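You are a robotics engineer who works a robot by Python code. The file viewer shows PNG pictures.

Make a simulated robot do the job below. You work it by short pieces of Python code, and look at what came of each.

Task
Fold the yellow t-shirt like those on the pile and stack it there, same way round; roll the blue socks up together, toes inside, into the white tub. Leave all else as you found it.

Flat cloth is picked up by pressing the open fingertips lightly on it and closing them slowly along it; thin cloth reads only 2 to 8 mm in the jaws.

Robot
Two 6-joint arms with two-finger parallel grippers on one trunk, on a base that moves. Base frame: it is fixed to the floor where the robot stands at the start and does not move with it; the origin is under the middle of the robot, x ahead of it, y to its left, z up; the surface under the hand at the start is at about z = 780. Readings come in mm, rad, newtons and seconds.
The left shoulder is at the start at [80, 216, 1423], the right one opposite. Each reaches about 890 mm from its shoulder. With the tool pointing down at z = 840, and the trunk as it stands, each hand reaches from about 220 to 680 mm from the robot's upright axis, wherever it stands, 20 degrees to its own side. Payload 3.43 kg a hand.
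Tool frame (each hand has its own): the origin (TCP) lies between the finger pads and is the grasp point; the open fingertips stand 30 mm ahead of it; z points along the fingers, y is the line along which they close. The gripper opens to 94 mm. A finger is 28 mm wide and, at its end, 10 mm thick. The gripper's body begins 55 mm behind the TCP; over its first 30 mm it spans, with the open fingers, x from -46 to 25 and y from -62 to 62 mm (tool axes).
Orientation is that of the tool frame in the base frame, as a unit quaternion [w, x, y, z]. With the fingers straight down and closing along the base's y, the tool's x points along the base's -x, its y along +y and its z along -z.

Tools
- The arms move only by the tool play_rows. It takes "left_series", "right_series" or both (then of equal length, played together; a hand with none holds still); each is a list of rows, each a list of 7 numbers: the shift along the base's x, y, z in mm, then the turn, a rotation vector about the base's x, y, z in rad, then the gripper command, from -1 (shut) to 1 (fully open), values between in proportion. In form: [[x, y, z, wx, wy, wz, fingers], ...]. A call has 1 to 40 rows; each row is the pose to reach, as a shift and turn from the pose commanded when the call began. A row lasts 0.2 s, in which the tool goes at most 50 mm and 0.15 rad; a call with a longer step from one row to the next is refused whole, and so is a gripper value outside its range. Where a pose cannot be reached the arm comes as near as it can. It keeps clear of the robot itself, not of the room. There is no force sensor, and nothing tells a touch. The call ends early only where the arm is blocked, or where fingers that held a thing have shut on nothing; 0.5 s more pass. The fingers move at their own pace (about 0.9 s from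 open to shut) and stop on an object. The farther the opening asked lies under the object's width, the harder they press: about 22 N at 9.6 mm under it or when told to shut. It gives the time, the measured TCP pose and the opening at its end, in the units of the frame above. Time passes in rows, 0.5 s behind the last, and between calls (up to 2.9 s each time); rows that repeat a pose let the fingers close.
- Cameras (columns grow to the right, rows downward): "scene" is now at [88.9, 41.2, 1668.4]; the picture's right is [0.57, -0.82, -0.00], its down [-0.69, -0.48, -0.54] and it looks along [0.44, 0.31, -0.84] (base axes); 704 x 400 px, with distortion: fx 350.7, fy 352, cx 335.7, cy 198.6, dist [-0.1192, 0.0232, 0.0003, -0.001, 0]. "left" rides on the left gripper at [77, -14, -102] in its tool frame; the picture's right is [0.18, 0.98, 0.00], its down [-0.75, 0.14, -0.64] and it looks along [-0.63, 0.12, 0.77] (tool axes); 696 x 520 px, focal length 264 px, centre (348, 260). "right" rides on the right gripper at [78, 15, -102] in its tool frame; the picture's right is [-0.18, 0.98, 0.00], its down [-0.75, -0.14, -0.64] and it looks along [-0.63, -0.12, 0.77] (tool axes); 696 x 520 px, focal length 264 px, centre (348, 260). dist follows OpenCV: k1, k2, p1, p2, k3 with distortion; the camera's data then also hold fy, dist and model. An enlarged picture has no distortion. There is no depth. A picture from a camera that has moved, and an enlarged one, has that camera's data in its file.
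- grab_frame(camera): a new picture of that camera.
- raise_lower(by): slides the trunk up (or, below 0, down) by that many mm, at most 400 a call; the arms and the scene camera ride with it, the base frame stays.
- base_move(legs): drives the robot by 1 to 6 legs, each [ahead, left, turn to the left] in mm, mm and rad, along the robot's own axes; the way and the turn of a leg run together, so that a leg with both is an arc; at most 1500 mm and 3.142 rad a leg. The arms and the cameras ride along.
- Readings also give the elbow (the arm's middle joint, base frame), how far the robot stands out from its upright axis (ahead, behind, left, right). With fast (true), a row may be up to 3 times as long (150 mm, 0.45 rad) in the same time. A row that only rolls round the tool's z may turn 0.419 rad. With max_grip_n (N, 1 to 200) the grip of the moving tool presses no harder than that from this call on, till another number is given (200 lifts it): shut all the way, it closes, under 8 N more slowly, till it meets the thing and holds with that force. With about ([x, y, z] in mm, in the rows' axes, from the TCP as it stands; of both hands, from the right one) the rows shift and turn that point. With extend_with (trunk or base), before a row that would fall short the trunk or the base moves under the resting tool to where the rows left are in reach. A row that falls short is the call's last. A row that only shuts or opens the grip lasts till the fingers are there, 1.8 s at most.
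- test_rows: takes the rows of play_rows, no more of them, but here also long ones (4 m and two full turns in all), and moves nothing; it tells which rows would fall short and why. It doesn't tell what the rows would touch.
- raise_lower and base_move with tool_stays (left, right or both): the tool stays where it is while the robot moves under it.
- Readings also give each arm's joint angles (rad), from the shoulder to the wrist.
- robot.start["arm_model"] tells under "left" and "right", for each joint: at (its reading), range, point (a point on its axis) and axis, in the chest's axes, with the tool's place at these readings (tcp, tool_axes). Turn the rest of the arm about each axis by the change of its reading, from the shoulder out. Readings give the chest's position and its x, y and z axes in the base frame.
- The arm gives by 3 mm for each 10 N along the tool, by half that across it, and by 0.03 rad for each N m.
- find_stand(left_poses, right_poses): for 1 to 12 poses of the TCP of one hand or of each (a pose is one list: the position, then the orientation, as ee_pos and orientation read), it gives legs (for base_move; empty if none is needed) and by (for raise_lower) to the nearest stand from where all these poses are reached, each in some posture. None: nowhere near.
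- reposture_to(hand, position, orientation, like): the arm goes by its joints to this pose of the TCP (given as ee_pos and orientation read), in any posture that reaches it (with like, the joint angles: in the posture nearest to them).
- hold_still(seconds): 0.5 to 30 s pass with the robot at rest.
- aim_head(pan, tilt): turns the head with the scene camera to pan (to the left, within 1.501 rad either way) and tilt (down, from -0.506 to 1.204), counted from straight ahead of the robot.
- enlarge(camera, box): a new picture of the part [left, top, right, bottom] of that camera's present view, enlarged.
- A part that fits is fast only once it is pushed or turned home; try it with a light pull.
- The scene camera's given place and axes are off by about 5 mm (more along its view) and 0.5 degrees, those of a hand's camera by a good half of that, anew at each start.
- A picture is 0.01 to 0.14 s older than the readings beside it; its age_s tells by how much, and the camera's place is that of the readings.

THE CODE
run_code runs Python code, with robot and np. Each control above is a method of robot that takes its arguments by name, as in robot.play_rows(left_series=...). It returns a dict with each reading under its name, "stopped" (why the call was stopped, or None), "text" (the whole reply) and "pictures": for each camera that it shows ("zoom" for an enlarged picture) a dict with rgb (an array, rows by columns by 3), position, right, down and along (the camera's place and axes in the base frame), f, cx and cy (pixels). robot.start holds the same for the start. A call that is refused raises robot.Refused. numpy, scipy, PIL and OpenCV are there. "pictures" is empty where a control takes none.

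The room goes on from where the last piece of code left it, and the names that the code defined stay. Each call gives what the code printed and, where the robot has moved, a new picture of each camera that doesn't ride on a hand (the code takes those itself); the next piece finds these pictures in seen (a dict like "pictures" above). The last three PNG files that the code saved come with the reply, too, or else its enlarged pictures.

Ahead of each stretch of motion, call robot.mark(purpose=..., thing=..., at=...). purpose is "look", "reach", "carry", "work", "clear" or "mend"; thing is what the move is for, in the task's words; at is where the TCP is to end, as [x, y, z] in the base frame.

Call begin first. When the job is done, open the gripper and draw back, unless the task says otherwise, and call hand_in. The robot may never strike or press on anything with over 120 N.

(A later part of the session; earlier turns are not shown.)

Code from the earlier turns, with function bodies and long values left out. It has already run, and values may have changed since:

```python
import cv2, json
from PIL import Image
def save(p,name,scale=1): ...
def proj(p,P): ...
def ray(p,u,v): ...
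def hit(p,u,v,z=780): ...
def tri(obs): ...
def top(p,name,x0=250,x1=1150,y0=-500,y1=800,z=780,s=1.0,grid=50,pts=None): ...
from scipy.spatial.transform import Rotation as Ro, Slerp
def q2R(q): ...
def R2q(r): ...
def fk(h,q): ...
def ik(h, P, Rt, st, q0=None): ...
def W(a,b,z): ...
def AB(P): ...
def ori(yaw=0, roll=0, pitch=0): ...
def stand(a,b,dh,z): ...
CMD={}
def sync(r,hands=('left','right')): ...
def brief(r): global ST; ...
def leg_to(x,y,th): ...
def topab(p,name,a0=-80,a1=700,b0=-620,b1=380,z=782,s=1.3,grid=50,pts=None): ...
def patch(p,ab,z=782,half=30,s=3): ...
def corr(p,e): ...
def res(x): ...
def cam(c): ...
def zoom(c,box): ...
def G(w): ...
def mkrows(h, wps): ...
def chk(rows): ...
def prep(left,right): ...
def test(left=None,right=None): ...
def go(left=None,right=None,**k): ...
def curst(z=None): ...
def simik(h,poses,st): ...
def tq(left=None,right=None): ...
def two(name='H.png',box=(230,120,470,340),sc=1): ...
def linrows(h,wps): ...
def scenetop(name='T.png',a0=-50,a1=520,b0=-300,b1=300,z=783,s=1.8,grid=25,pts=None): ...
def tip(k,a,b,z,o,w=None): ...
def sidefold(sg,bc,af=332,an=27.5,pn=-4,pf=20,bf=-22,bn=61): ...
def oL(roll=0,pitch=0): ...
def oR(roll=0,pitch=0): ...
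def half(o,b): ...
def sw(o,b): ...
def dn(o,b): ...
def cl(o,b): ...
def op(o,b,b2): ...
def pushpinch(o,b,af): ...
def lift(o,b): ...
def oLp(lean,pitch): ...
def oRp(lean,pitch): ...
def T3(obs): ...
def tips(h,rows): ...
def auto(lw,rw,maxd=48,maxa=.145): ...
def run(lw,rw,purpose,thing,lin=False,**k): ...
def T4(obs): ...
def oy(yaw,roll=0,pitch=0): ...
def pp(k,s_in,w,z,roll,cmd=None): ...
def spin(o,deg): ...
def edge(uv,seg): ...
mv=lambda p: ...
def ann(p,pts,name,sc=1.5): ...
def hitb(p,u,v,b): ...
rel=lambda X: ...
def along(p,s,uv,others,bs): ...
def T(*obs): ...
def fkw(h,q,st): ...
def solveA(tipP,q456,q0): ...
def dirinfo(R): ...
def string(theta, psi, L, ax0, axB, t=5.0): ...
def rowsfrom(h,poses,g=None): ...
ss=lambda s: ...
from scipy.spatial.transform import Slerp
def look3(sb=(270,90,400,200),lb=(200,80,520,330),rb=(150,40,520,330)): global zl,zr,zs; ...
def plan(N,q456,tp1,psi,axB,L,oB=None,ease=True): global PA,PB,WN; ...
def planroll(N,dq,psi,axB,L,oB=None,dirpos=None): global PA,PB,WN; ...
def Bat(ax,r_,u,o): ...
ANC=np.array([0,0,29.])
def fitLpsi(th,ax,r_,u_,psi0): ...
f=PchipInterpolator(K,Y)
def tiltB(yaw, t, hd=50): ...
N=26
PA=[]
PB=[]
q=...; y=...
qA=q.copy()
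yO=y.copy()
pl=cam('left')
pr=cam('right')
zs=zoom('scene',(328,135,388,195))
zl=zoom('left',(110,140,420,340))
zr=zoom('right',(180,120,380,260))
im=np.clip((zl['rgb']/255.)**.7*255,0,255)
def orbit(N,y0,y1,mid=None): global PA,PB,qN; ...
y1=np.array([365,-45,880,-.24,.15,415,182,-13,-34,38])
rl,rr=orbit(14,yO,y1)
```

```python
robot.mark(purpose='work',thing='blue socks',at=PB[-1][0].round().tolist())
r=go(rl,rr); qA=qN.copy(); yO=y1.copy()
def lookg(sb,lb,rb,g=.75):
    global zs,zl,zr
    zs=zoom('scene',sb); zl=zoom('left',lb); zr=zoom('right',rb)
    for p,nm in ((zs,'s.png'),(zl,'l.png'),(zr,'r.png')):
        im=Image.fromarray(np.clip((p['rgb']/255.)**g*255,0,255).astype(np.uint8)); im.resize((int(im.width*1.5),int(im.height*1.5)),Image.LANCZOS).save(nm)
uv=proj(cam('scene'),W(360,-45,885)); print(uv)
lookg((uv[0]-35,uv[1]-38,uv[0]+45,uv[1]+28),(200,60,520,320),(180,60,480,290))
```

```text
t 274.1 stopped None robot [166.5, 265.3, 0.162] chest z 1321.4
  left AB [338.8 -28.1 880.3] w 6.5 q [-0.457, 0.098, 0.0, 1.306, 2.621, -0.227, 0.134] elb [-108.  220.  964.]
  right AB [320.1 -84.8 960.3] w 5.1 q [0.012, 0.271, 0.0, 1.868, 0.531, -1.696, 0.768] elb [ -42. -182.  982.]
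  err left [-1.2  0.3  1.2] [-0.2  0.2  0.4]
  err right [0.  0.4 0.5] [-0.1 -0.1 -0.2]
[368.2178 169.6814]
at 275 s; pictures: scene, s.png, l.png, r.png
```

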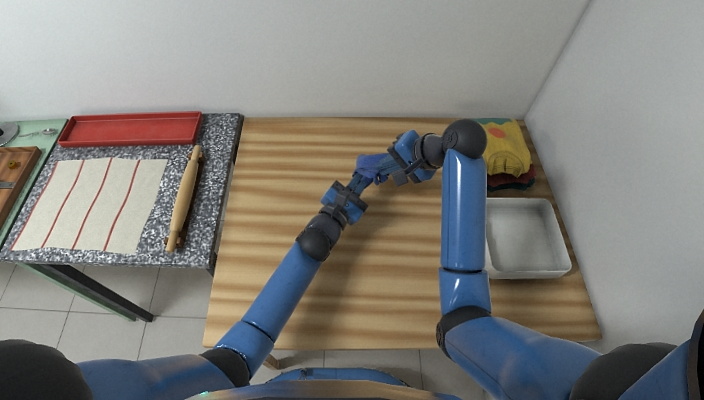

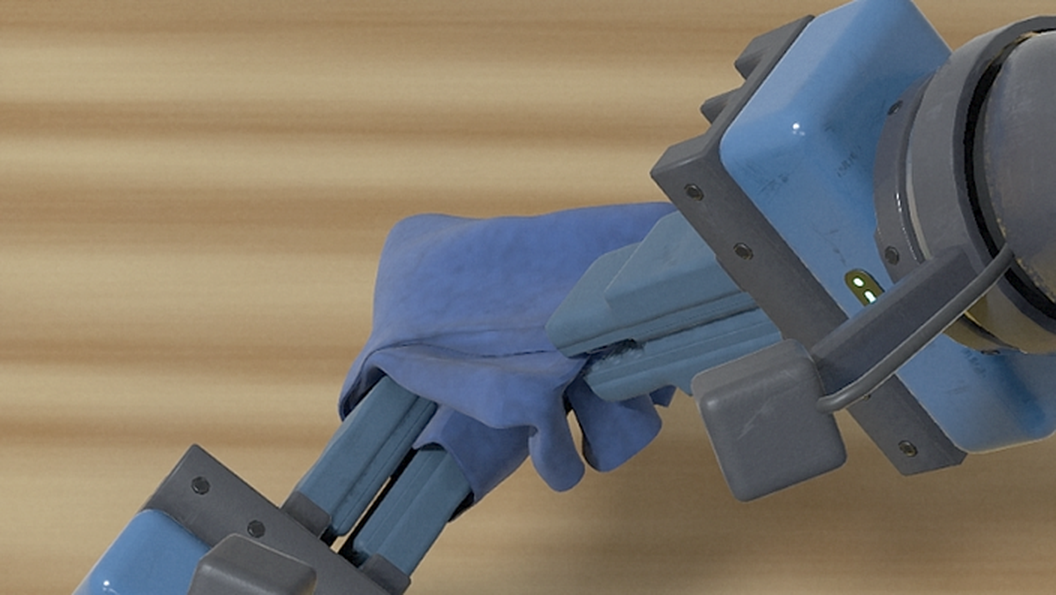

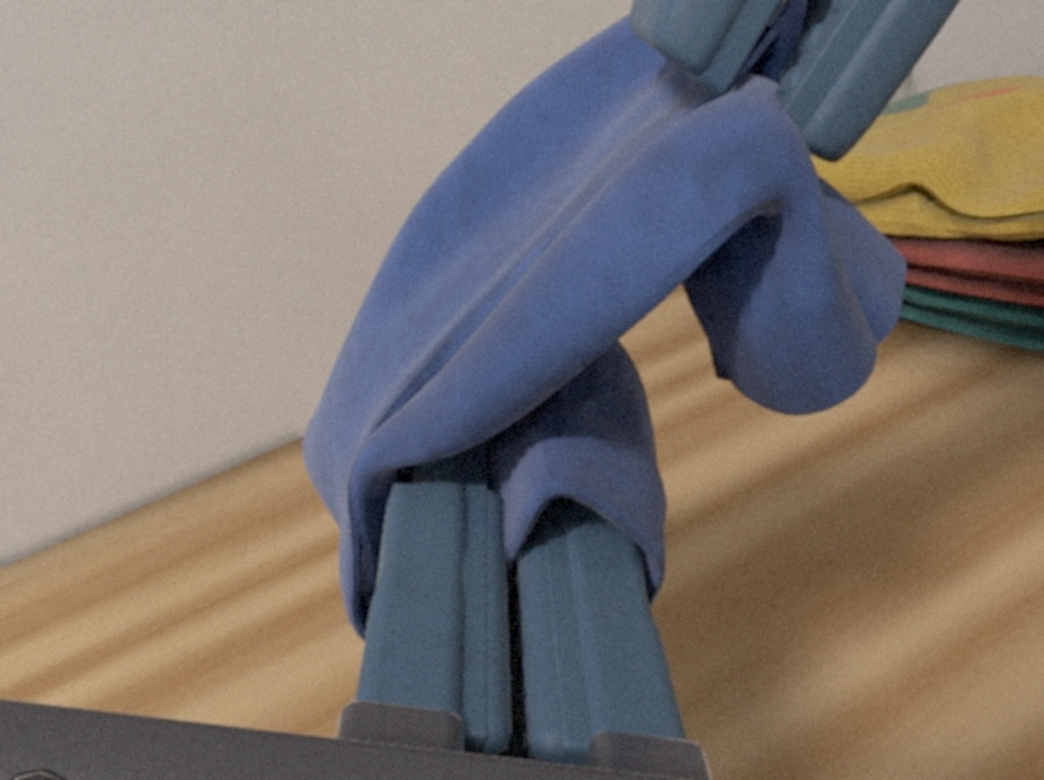

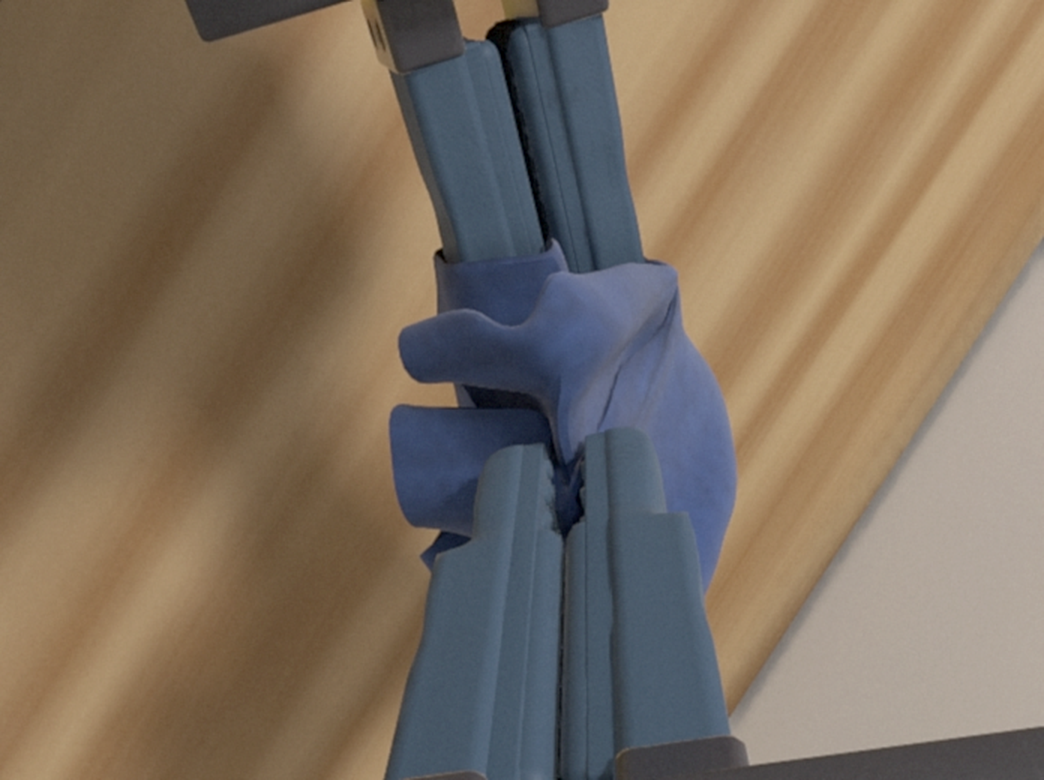

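```python
pA,RA=CMD['left'][:2]; pB,RB=CMD['right'][:2]; yw,el,th0,z,rt,upv=dirinfo(RA); tpA=pA+30*z
d=pB+30*RB.apply([0,0,1])-tpA; print(np.round([d@z,d@rt,d@upv,th0],1))
def Bat(ax,r_,u,o): return (tpA+z*ax+rt*r_+upv*u-30*o.apply([0,0,1]),o)
oR=tiltB(-34,45,56); sl=Slerp([0,1],Ro.concatenate([RB,oR]))
#      ax  right up  s   w   dtheta
Bp=[(-14,44,54,.1,0,-2),(-17,50,45,.3,0,-7),(-20,53,33,.55,0,-13),(-22,53,21,.8,0,-19),(-23,50,12,1,0,-23),(-23,48,8,1,0,-24),
    (-23,48,8,1,9,-24),(-23,48,8,1,14,-24),(-23,48,9,1,20,-24),(-22,49,11,1,28,-24),(-20,50,14,1,38,-24),(-16,50,18,1,50,-24),(-10,49,22,1,63,-24),(-4,47,25,1,76,-24),(0,46,26,1,86,-24)]
PB=[Bat(a,b,c_,sl(s)) for a,b,c_,s,w,t in Bp]
rr=rowsfrom('right',PB,[G(x[4]) if x[4]>0 else -1 for x in Bp]); rl=np.array([np.r_[0,0,0,-z*np.radians(x[5]),-1] for x in Bp])
print(chk(rl),chk(rr),robot.test_rows(left_series=rl.tolist(),right_series=rr.tolist())['text'][:300])
for i in (5,14):
    p,o=PB[i]; dd=p+o.apply([78,15,-102])-tpA; print('camB',np.round([dd@z,dd@rt,dd@upv]))
dd=pA+spin(RA,24).apply([77,-14,-102])-tpA; print('camA',np.round([dd@z,dd@rt,dd@upv]))
```

```text
[-13.   39.8  56.6 -21.9]
(np.float64(0.0), np.float64(0.105)) (np.float64(13.4), np.float64(0.031)) every row is in reach
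camB [-99. 130. 114.]
camB [-76. 128. 132.]
camA [-132.   46.   64.]
at 277 s; pictures: scene
```

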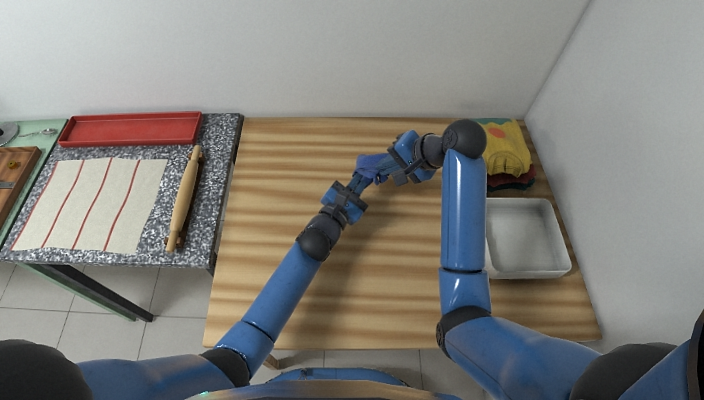

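```python
robot.mark(purpose='work',thing='blue socks',at=PB[-1][0].round().tolist())
r=go(rl,rr)
lookg((uv[0]-35,uv[1]-33,uv[0]+45,uv[1]+33),(240,90,560,350),(150,40,520,320))
```

```text
t 280.1 stopped None robot [166.5, 265.3, 0.162] chest z 1321.4
  left AB [339.1 -27.4 880. ] w 6.8 q [-0.452, 0.098, 0.0, 1.302, 2.59, -0.236, -0.258] elb [-108.  220.  965.]
  right AB [ 327.8 -100.7  927.6] w 85.6 q [0.093, 0.23, 0.0, 1.763, 0.67, -1.555, 0.641] elb [ -57. -191.  977.]
  err left [-1.   1.   0.9] [-0.1  0.1  0.1]
  err right [0.5 0.  0.4] [0.  0.2 0. ]
at 281 s; pictures: scene, s.png, l.png, r.png
```

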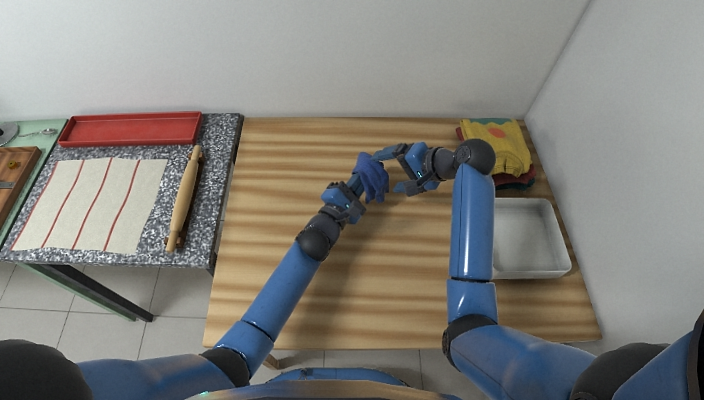

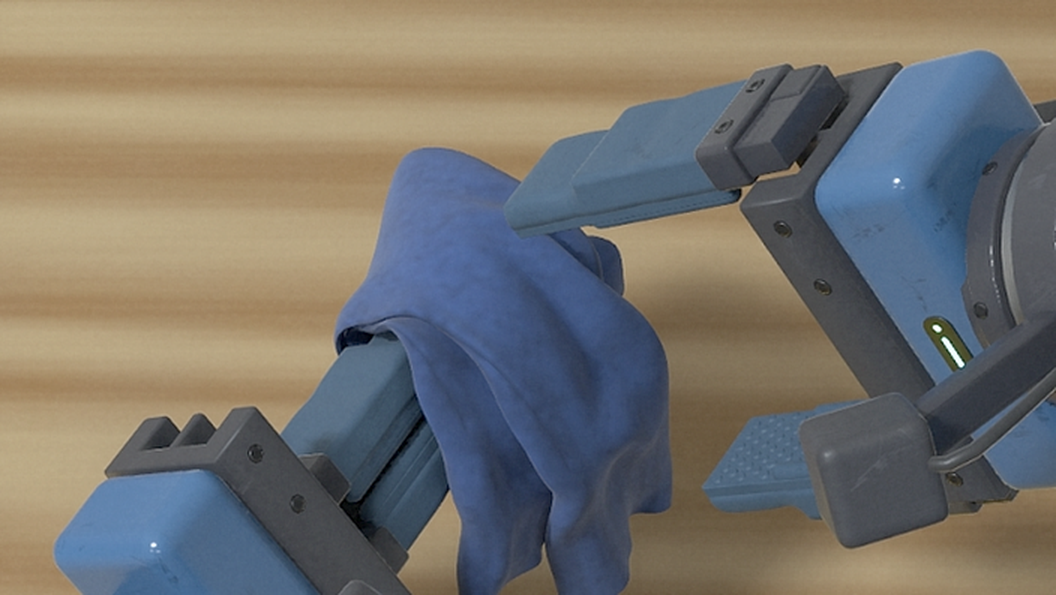

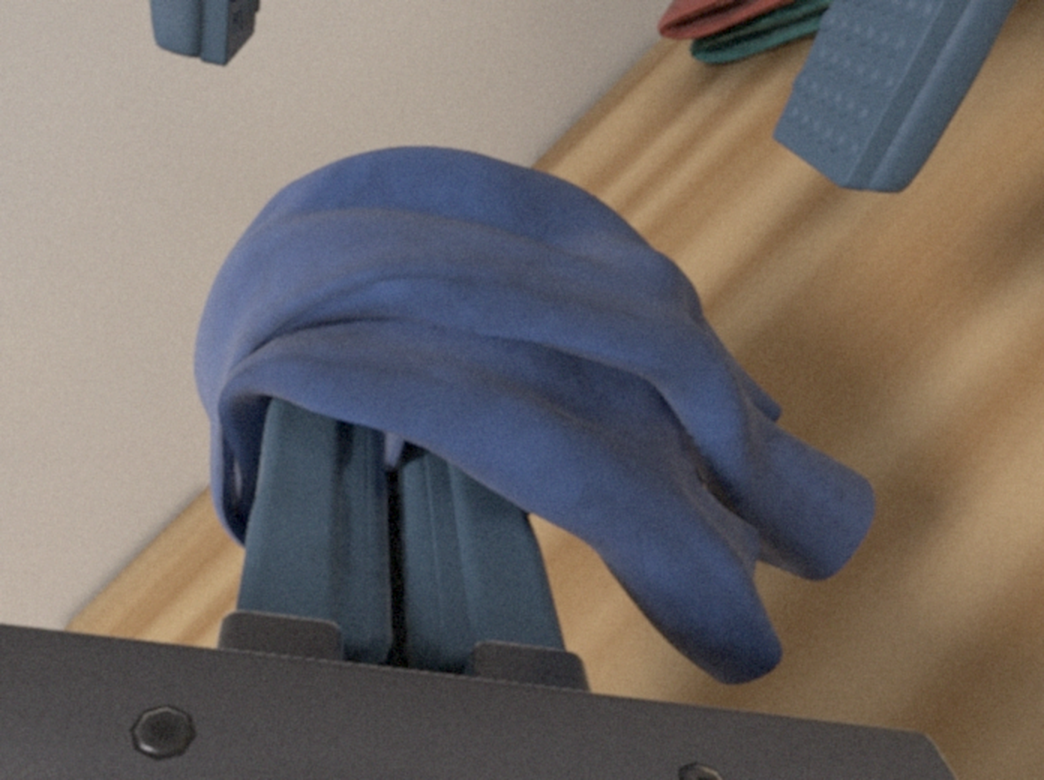

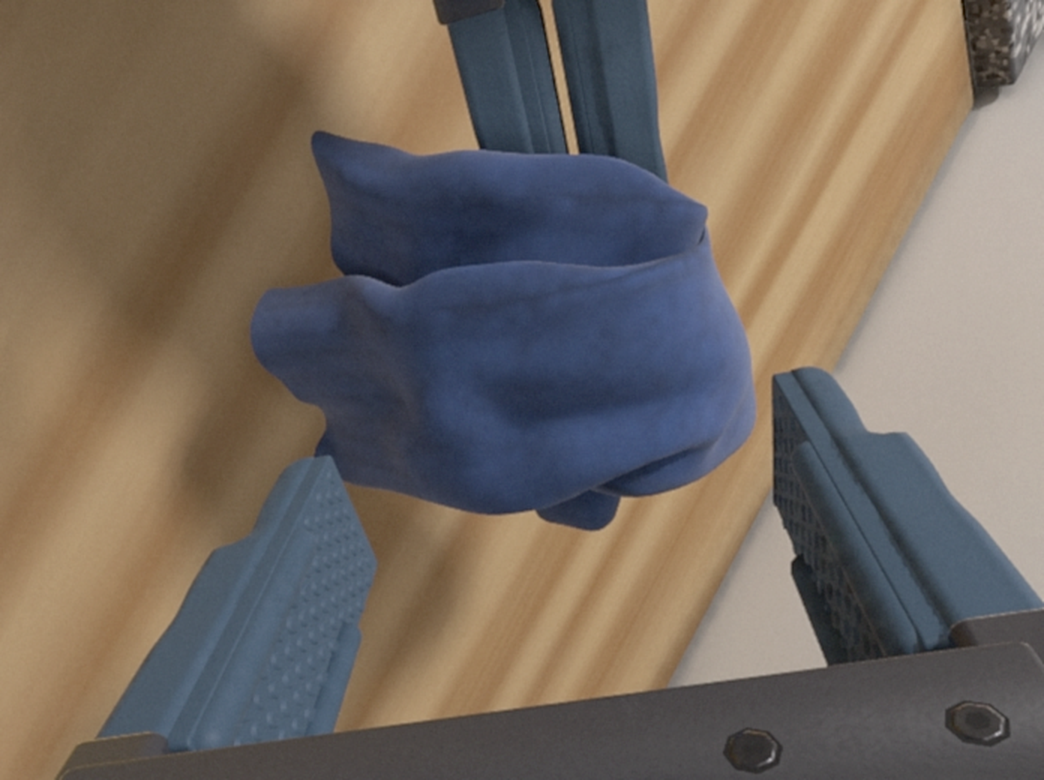

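```python
def TA(*obs):
    X,e=tri([(p,u/1.5,v/1.5) for p,u,v in obs]); d=X-tpA; return np.round([d@z,d@rt,d@upv],1),np.abs(e).max().round(1)
print('s2 cuff corner',TA((zr,318,134),(zl,745,680)))
print('s1 near cuff',TA((zr,256,325),(zl,850,540)))
print('s1 far cuff',TA((zr,318,452),(zs,668,508),(zl,778,415)))
print('far edge kink',TA((zr,490,512),(zs,660,345)))
print('inner overhang',TA((zr,595,528),(zs,615,255)))
print('heel corner',TA((zr,640,495),(zs,425,150)))
print('near edge top',TA((zr,707,210),(zs,385,320),(zl,235,385)))
print('B tips',TA((zr,775,375),(zs,520,236),(zl,228,64)))
zs2=zoom('scene',(uv[0]-25,uv[1]-22,uv[0]+35,uv[1]+38)); save(zs2,'s.png',1.5)
img=np.array(Image.fromarray(zr['rgb'].astype(np.uint8)).resize((1044,780)))
for ax in (-40,-20,0,20,40):
    pts=[tpA+z*ax+27*(rt*np.sin(t)+upv*np.cos(t)) for t in np.radians(np.arange(-40,150,10))]
    cv2.polylines(img,[(np.array([proj(zr,p) for p in pts])*1.5).astype(np.int32)],False,(255,255,0) if ax else (255,0,0),1)
Image.fromarray(img).save('r.png')
img=np.array(Image.fromarray(zs['rgb'].astype(np.uint8)).resize((1056,595)))
for ax in (-40,-20,0,20,40):
    pts=[tpA+z*ax+27*(rt*np.sin(t)+upv*np.cos(t)) for t in np.radians(np.arange(-80,110,10))]
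    cv2.polylines(img,[(np.array([proj(zs,p) for p in pts])*1.5).astype(np.int32)],False,(255,255,0) if ax else (255,0,0),1)
Image.fromarray(img).save('s2.png')
```

```text
s2 cuff corner (array([-64.6,  37.4, -33.1]), np.float64(0.9))
s1 near cuff (array([-32. ,  59.9, -54.2]), np.float64(0.1))
s1 far cuff (array([  1.1,  62.3, -51.3]), np.float64(4.3))
far edge kink (array([11.4, 49.1,  3.7]), np.float64(0.2))
inner overhang (array([26. , 26.9, 12.7]), np.float64(2.5))
heel corner (array([ 84.1, -61.4, -60.3]), np.float64(6.4))
near edge top (array([-35.9,  -6.2,  29.6]), np.float64(12.0))
B tips (array([-14.9,  17. ,  59.1]), np.float64(4.8))
at 284 s; pictures: s.png, r.png, s2.png
```

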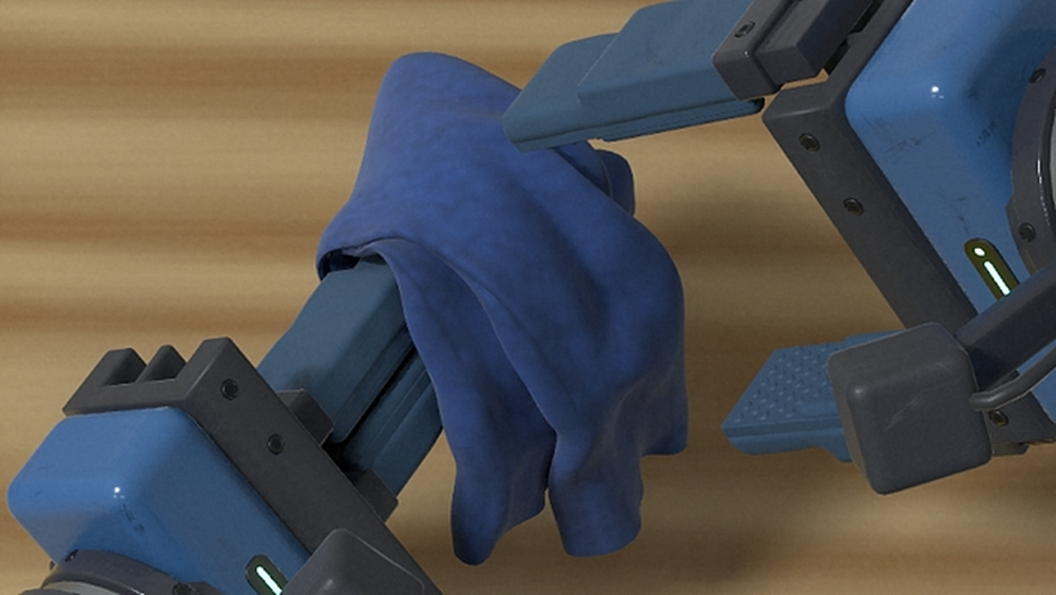

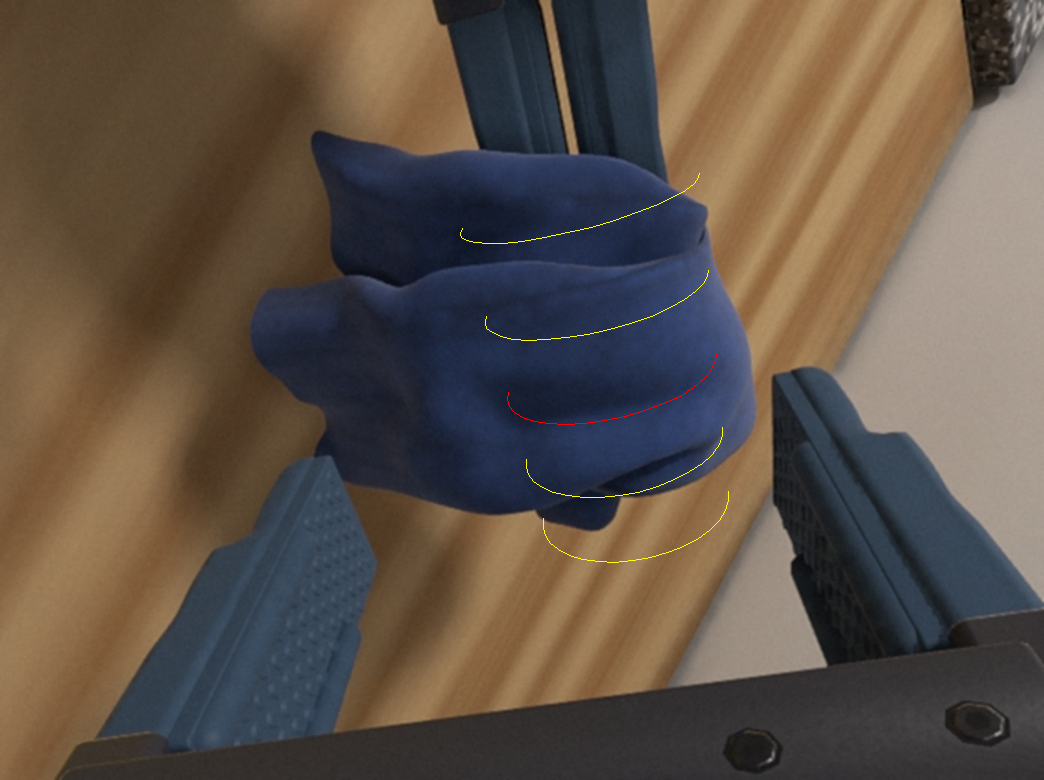

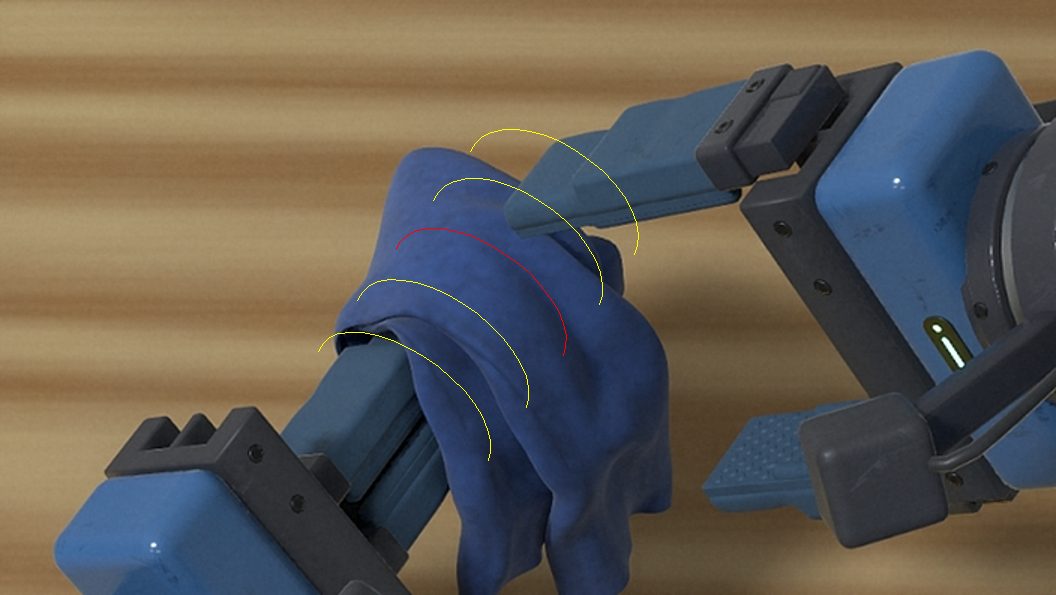

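```python
dv=np.array([-.707,-.707]); ev=np.array([-.707,.707])
def Bde(ax,d_,e_,o=None):
    v=dv*d_+ev*e_; return Bat(ax,v[0],v[1],oR if o is None else o)
#      ax   d    e   w  dtheta
Bp=[(-1,-47,-11,90,0),(-3,-38,-7,93,2),(-5,-27,-5,94,6),(-6,-15,-4,92,11),(-6,-4,-3,88,16),(-6,5,-2,82,21),(-6,10,-1,75,24),(-6,11,0,68,25),(-6,11,0,62,25)]
PB=[Bde(a,b,c_) for a,b,c_,w,t in Bp]
rr=rowsfrom('right',PB,[G(x[3]) for x in Bp]); rl=np.array([np.r_[0,0,0,-z*np.radians(x[4]),-1] for x in Bp])
print(chk(rl),chk(rr),robot.test_rows(left_series=rl.tolist(),right_series=rr.tolist())['text'][:300])
robot.mark(purpose='reach',thing='rolled blue socks',at=PB[-1][0].round().tolist())
r=go(rl,rr)
lookg((uv[0]-35,uv[1]-33,uv[0]+45,uv[1]+33),(200,70,540,350),(170,110,540,390))
```

```text
(np.float64(0.0), np.float64(0.087)) (np.float64(12.1), np.float64(0.0)) every row is in reach
t 289.3 stopped None robot [166.5, 265.3, 0.162] chest z 1321.4
  left AB [339.2 -27.9 880.4] w 6.5 q [-0.454, 0.098, 0.0, 1.306, 2.597, -0.227, 0.168] elb [-108.  220.  965.]
  right AB [353.2 -52.9 893.3] w 61.8 q [-0.019, 0.272, 0.0, 1.593, 0.632, -1.393, 0.648] elb [ -42. -178.  982.]
  err left [-0.8  0.6  1.3] [0.3 0.2 0.3]
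  err right [0.6 0.1 0. ] [-0.1  0.3  0. ]
at 290 s; pictures: scene, s.png, l.png, r.png
```

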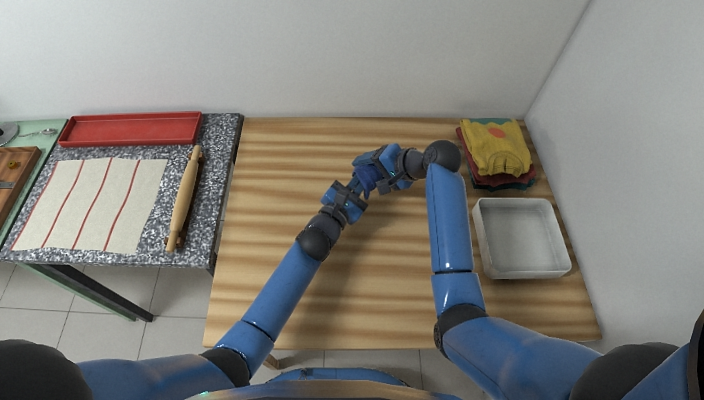

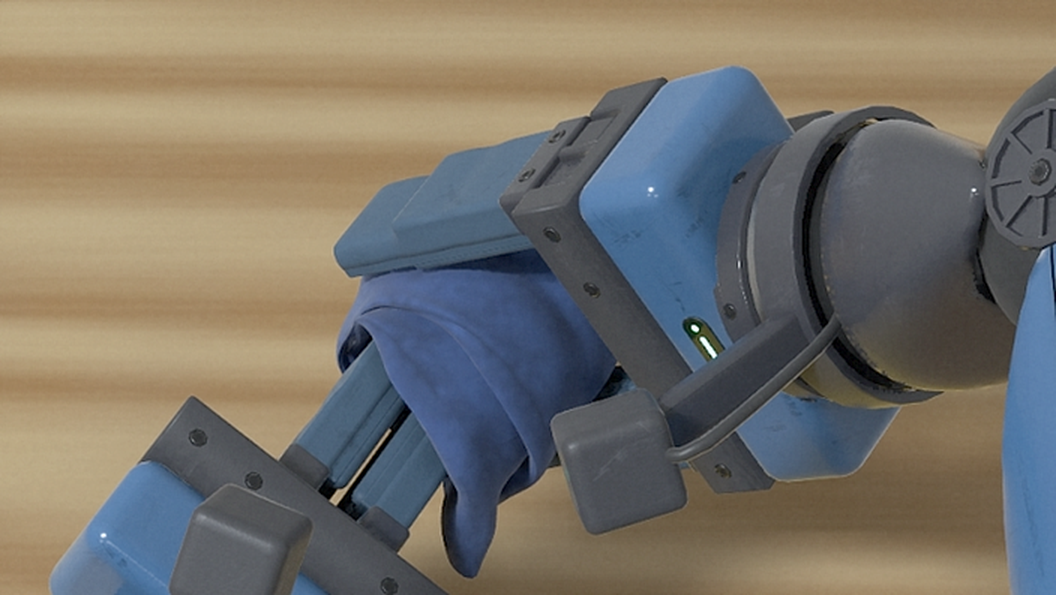

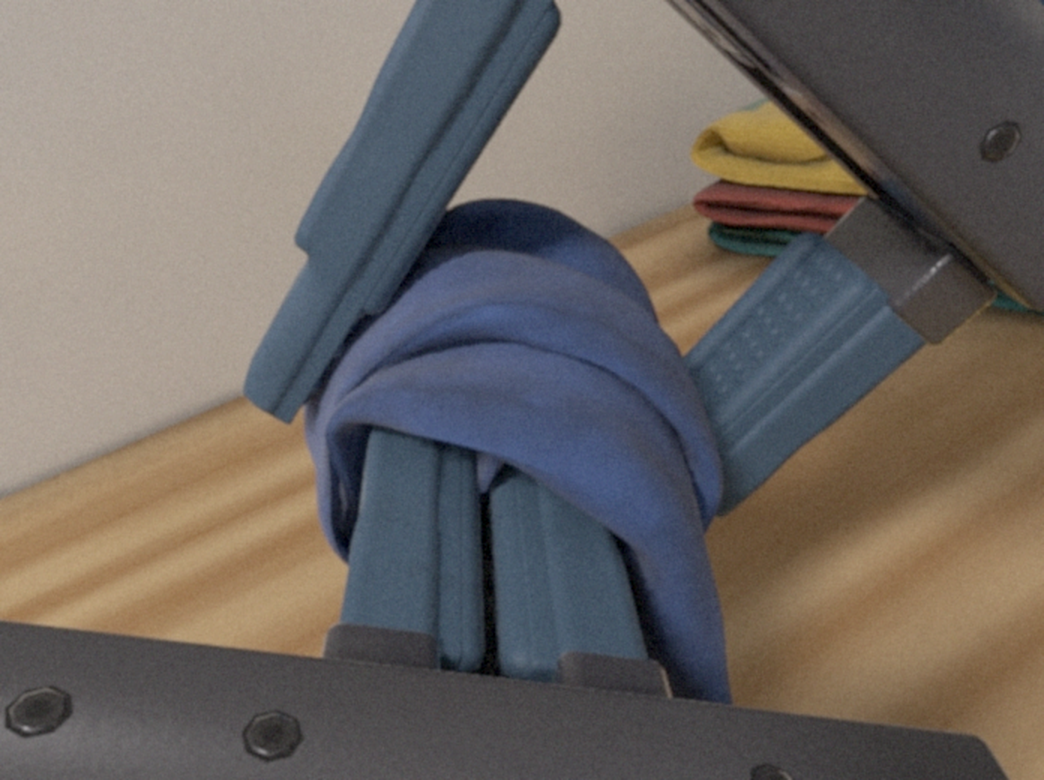

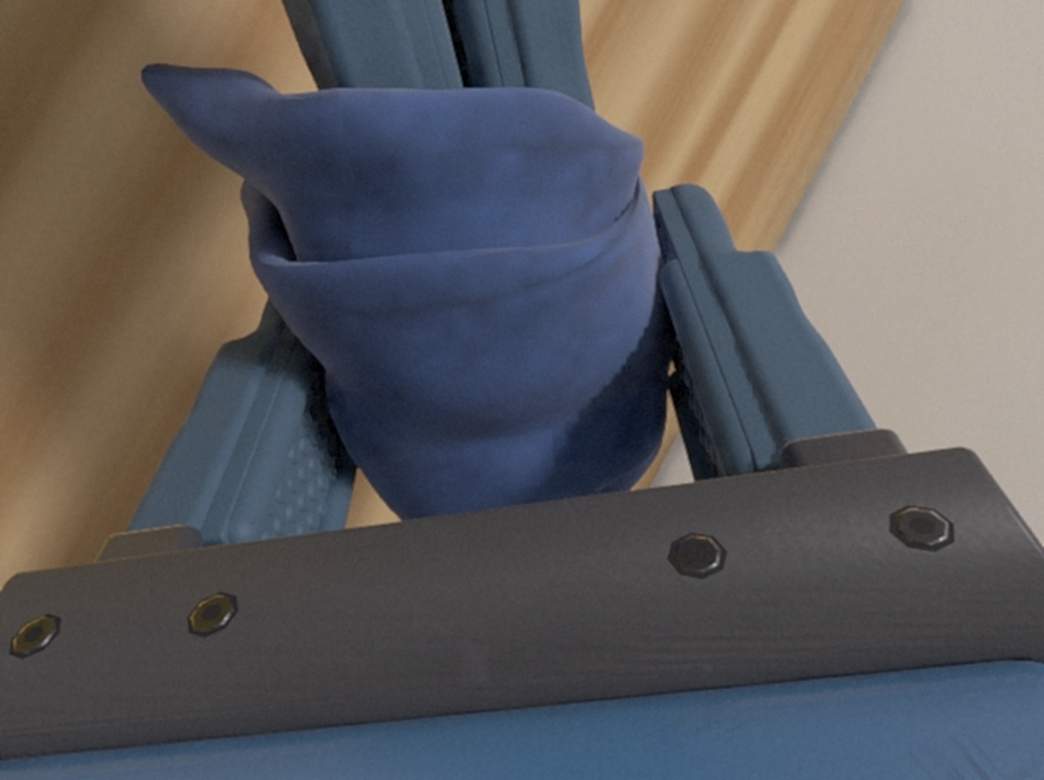

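```python
robot.mark(purpose='reach',thing='rolled blue socks',at=CMD['right'][0].round().tolist())
r=go(None,np.array([np.r_[np.zeros(6),-1]]*3),max_grip_n=4)
pA,RA=CMD['left'][:2]
back=[(0,13),(1,14),(5,14),(10,14),(16,14),(22,14),(26,14),(28,14)]
rl=np.array([np.r_[-z*b,0,0,0,G(w)] for b,w in back])
robot.mark(purpose='clear',thing='rolled blue socks',at=(pA-z*95).round().tolist())
r=go(rl,None)
lookg((uv[0]-45,uv[1]-28,uv[0]+35,uv[1]+38),(200,70,540,350),(170,80,540,360))
```

```text
t 291.4 stopped None robot [166.5, 265.3, 0.162] chest z 1321.4
  left AB [339.3 -27.8 880.6] w 6.5 q [-0.454, 0.098, 0.0, 1.307, 2.594, -0.227, 0.168] elb [-108.  220.  964.]
  right AB [352.5 -52.6 893.5] w 55.1 q [-0.021, 0.267, 0.0, 1.6, 0.627, -1.389, 0.646] elb [ -44. -178.  982.]
  err right [-0.2  0.3  0.2] [-0.3 -0.1  0.1]
t 294.0 stopped None robot [166.5, 265.3, 0.162] chest z 1321.4
  left AB [316.  -12.2 879.5] w 13.2 q [-0.443, 0.017, 0.0, 1.398, 2.524, -0.222, 0.244] elb [-134.  233.  960.]
  right AB [352.9 -52.4 893.6] w 48.3 q [-0.021, 0.269, 0.0, 1.599, 0.628, -1.388, 0.653] elb [ -44. -178.  982.]
  err left [-0.7  1.   1.2] [0.1 0.2 0.3]
at 294 s; pictures: scene, s.png, l.png, r.png
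```

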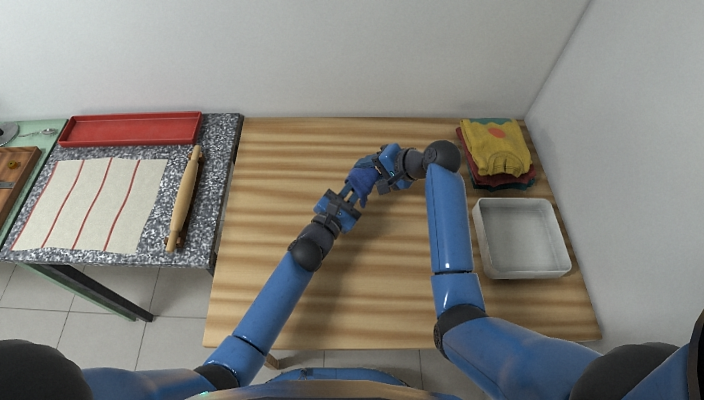

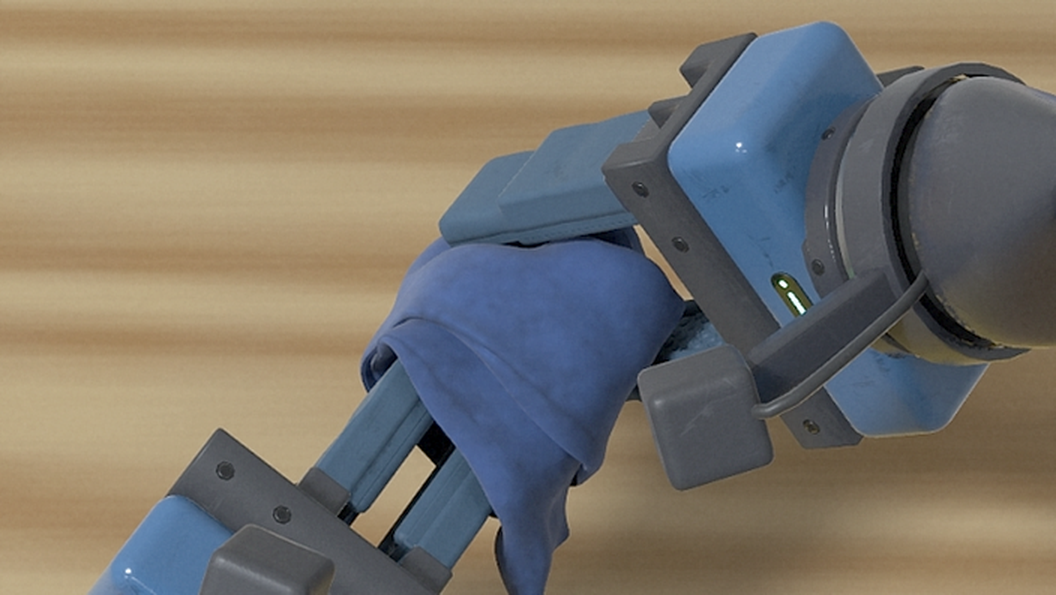

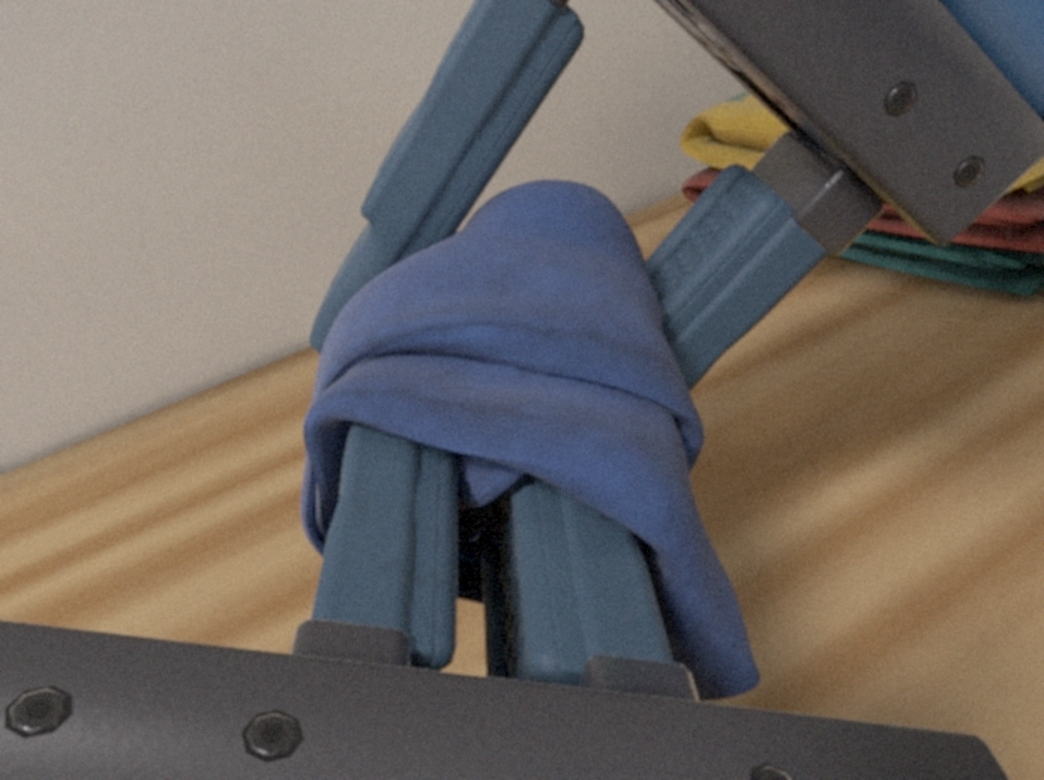

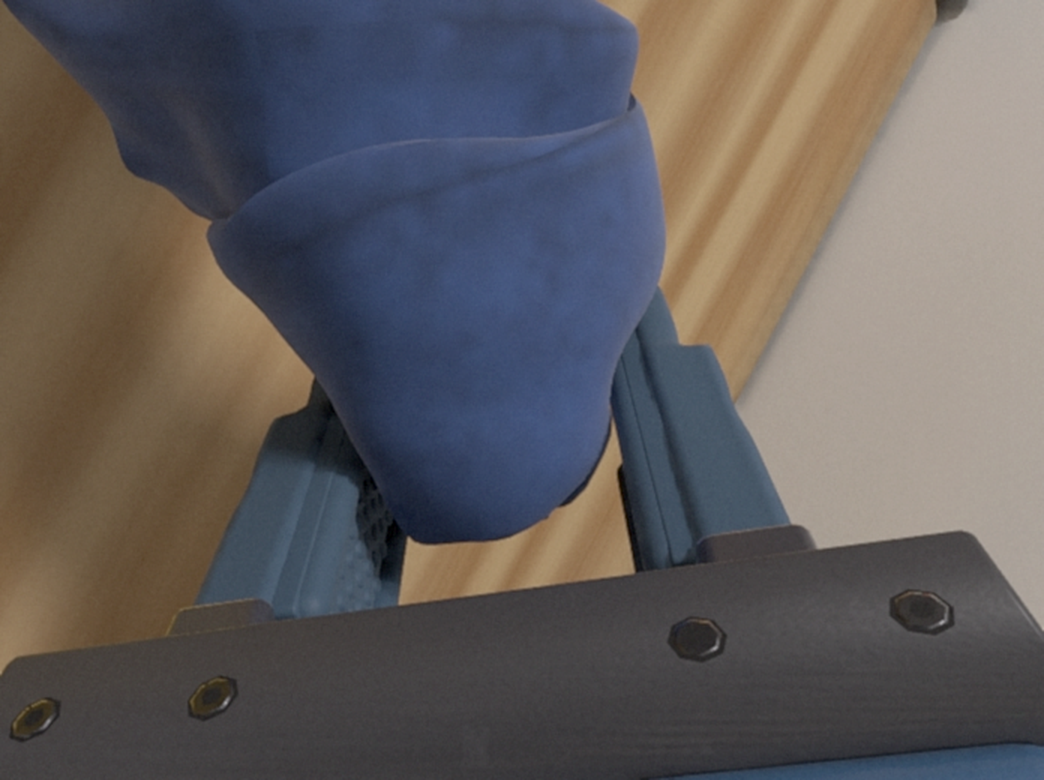

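```python
rows=[(0,60),(4,62),(13,62),(20,62),(22,60),(22,50),(22,30),(22,0),(22,0),(22,0),(22,0)]
rr=np.array([np.r_[-z*b,0,0,0,G(w) if w>0 else -1] for b,w in rows])
robot.mark(purpose='mend',thing='rolled blue socks',at=(CMD['right'][0]-z*22).round().tolist())
r=go(None,rr,max_grip_n=12)
lookg((uv[0]-45,uv[1]-28,uv[0]+35,uv[1]+38),(200,70,540,350),(170,80,540,360))
```

```text
t 298.2 stopped None robot [166.5, 265.3, 0.162] chest z 1321.4
  left AB [314.7 -11.5 878.8] w 10.5 q [-0.443, 0.014, 0.0, 1.401, 2.531, -0.222, 0.237] elb [-135.  233.  960.]
  right AB [334.8 -40.8 892.8] w 52.9 q [-0.049, 0.216, 0.0, 1.667, 0.613, -1.379, 0.681] elb [ -61. -175.  975.]
  err right [0.6 0.2 0.2] [-0.  -0.3 -0.3]
at 299 s; pictures: scene, s.png, l.png, r.png
```

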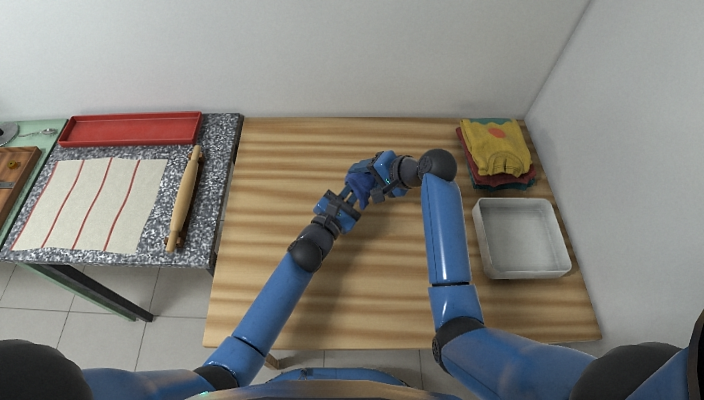

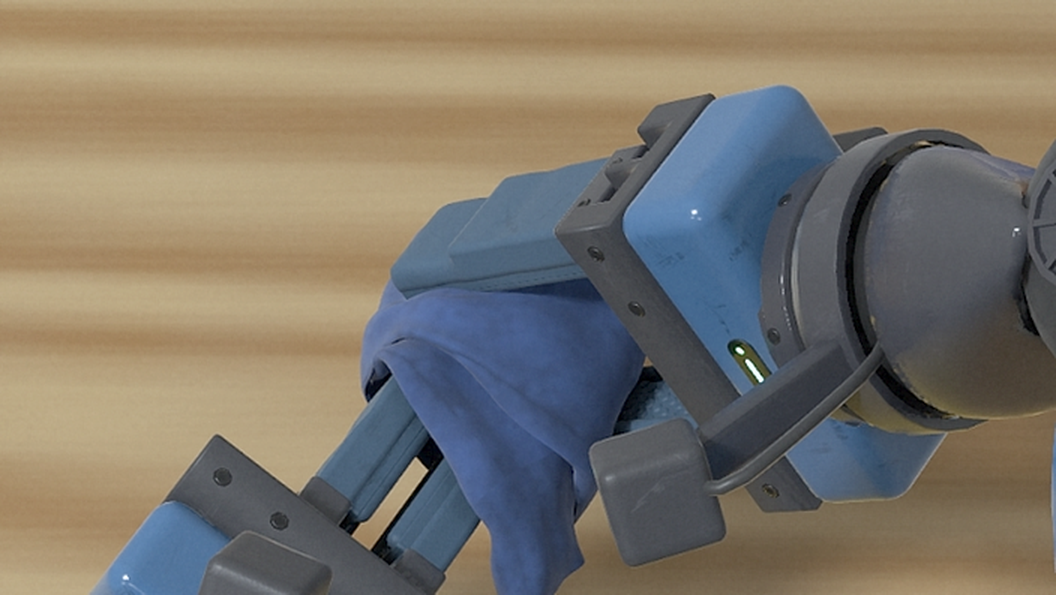

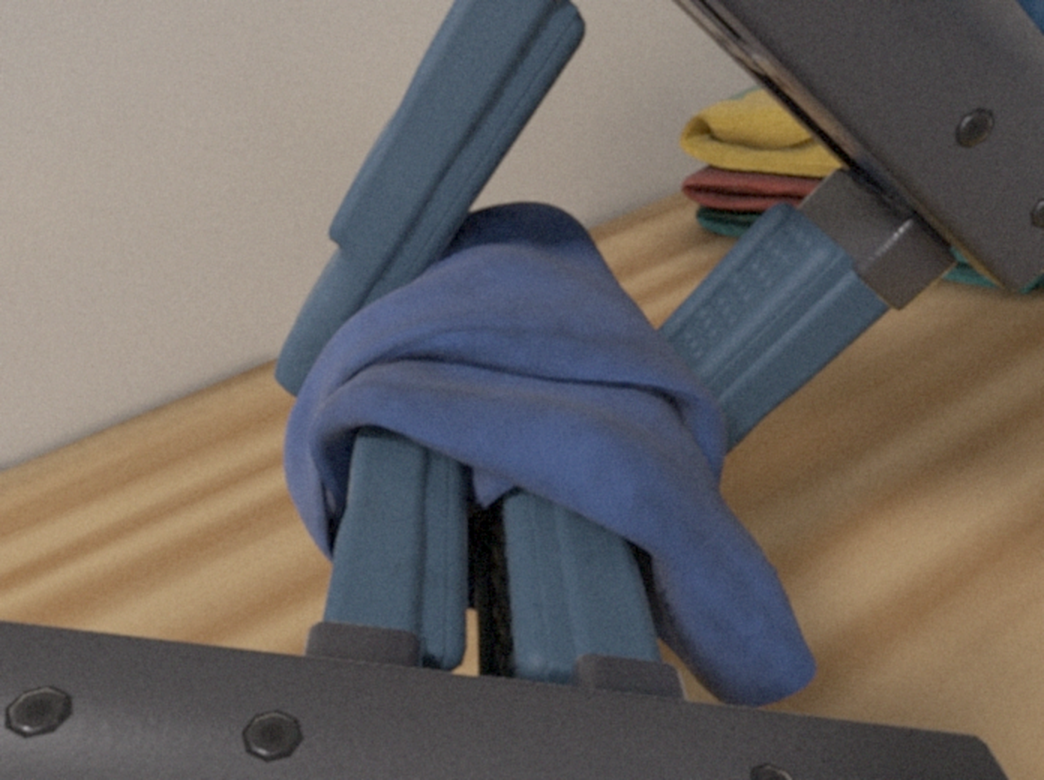

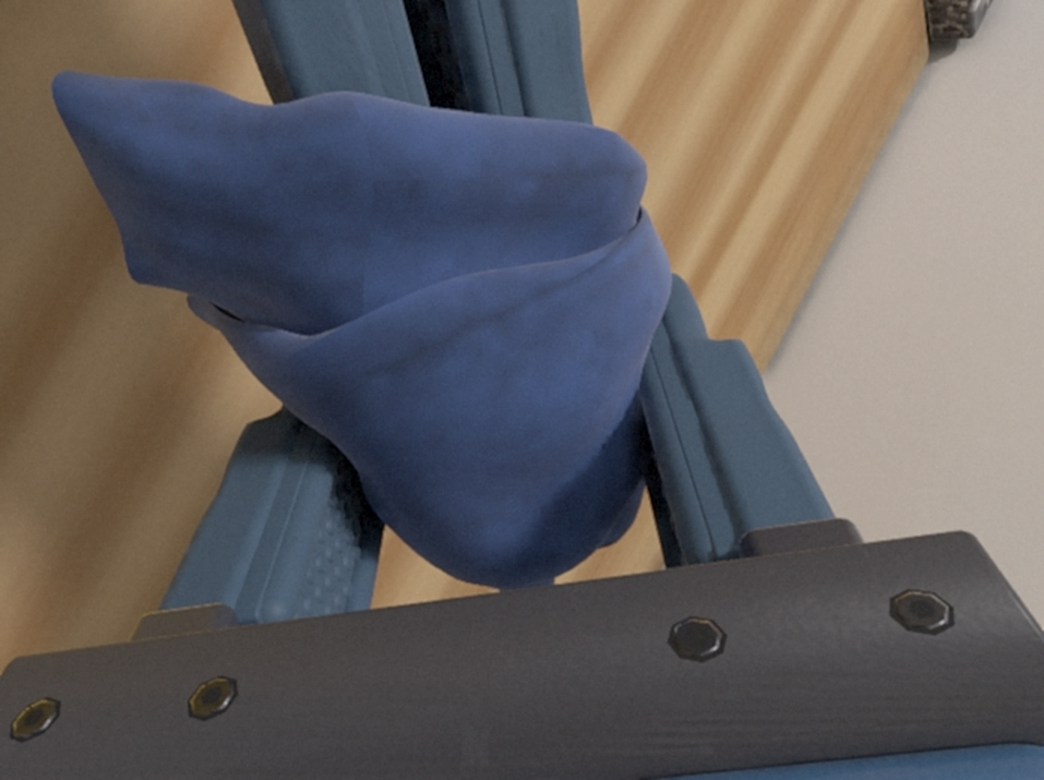

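```python
back=[(2,14),(6,14),(10,14),(14,14),(17,14),(19,14),(20,14),(20,14)]
rl=np.array([np.r_[-z*b,0,0,0,G(w)] for b,w in back])
robot.mark(purpose='clear',thing='rolled blue socks',at=(CMD['left'][0]-z*85).round().tolist())
r=go(rl,None)
lookg((uv[0]-50,uv[1]-25,uv[0]+30,uv[1]+41),(200,70,540,350),(170,60,540,340))
```

```text
t 301.0 stopped None robot [166.5, 265.3, 0.162] chest z 1321.4
  left AB [298.7  -1.  878.5] w 13.5 q [-0.436, -0.04, 0.0, 1.459, 2.491, -0.223, 0.276] elb [-152.  242.  958.]
  right AB [334.9 -40.9 893.1] w 31.1 q [-0.051, 0.218, 0.0, 1.667, 0.611, -1.384, 0.682] elb [ -60. -174.  976.]
  err left [-1.3  1.1  0.9] [0.1 0.2 0.3]
at 301 s; pictures: scene, s.png, l.png, r.png
```

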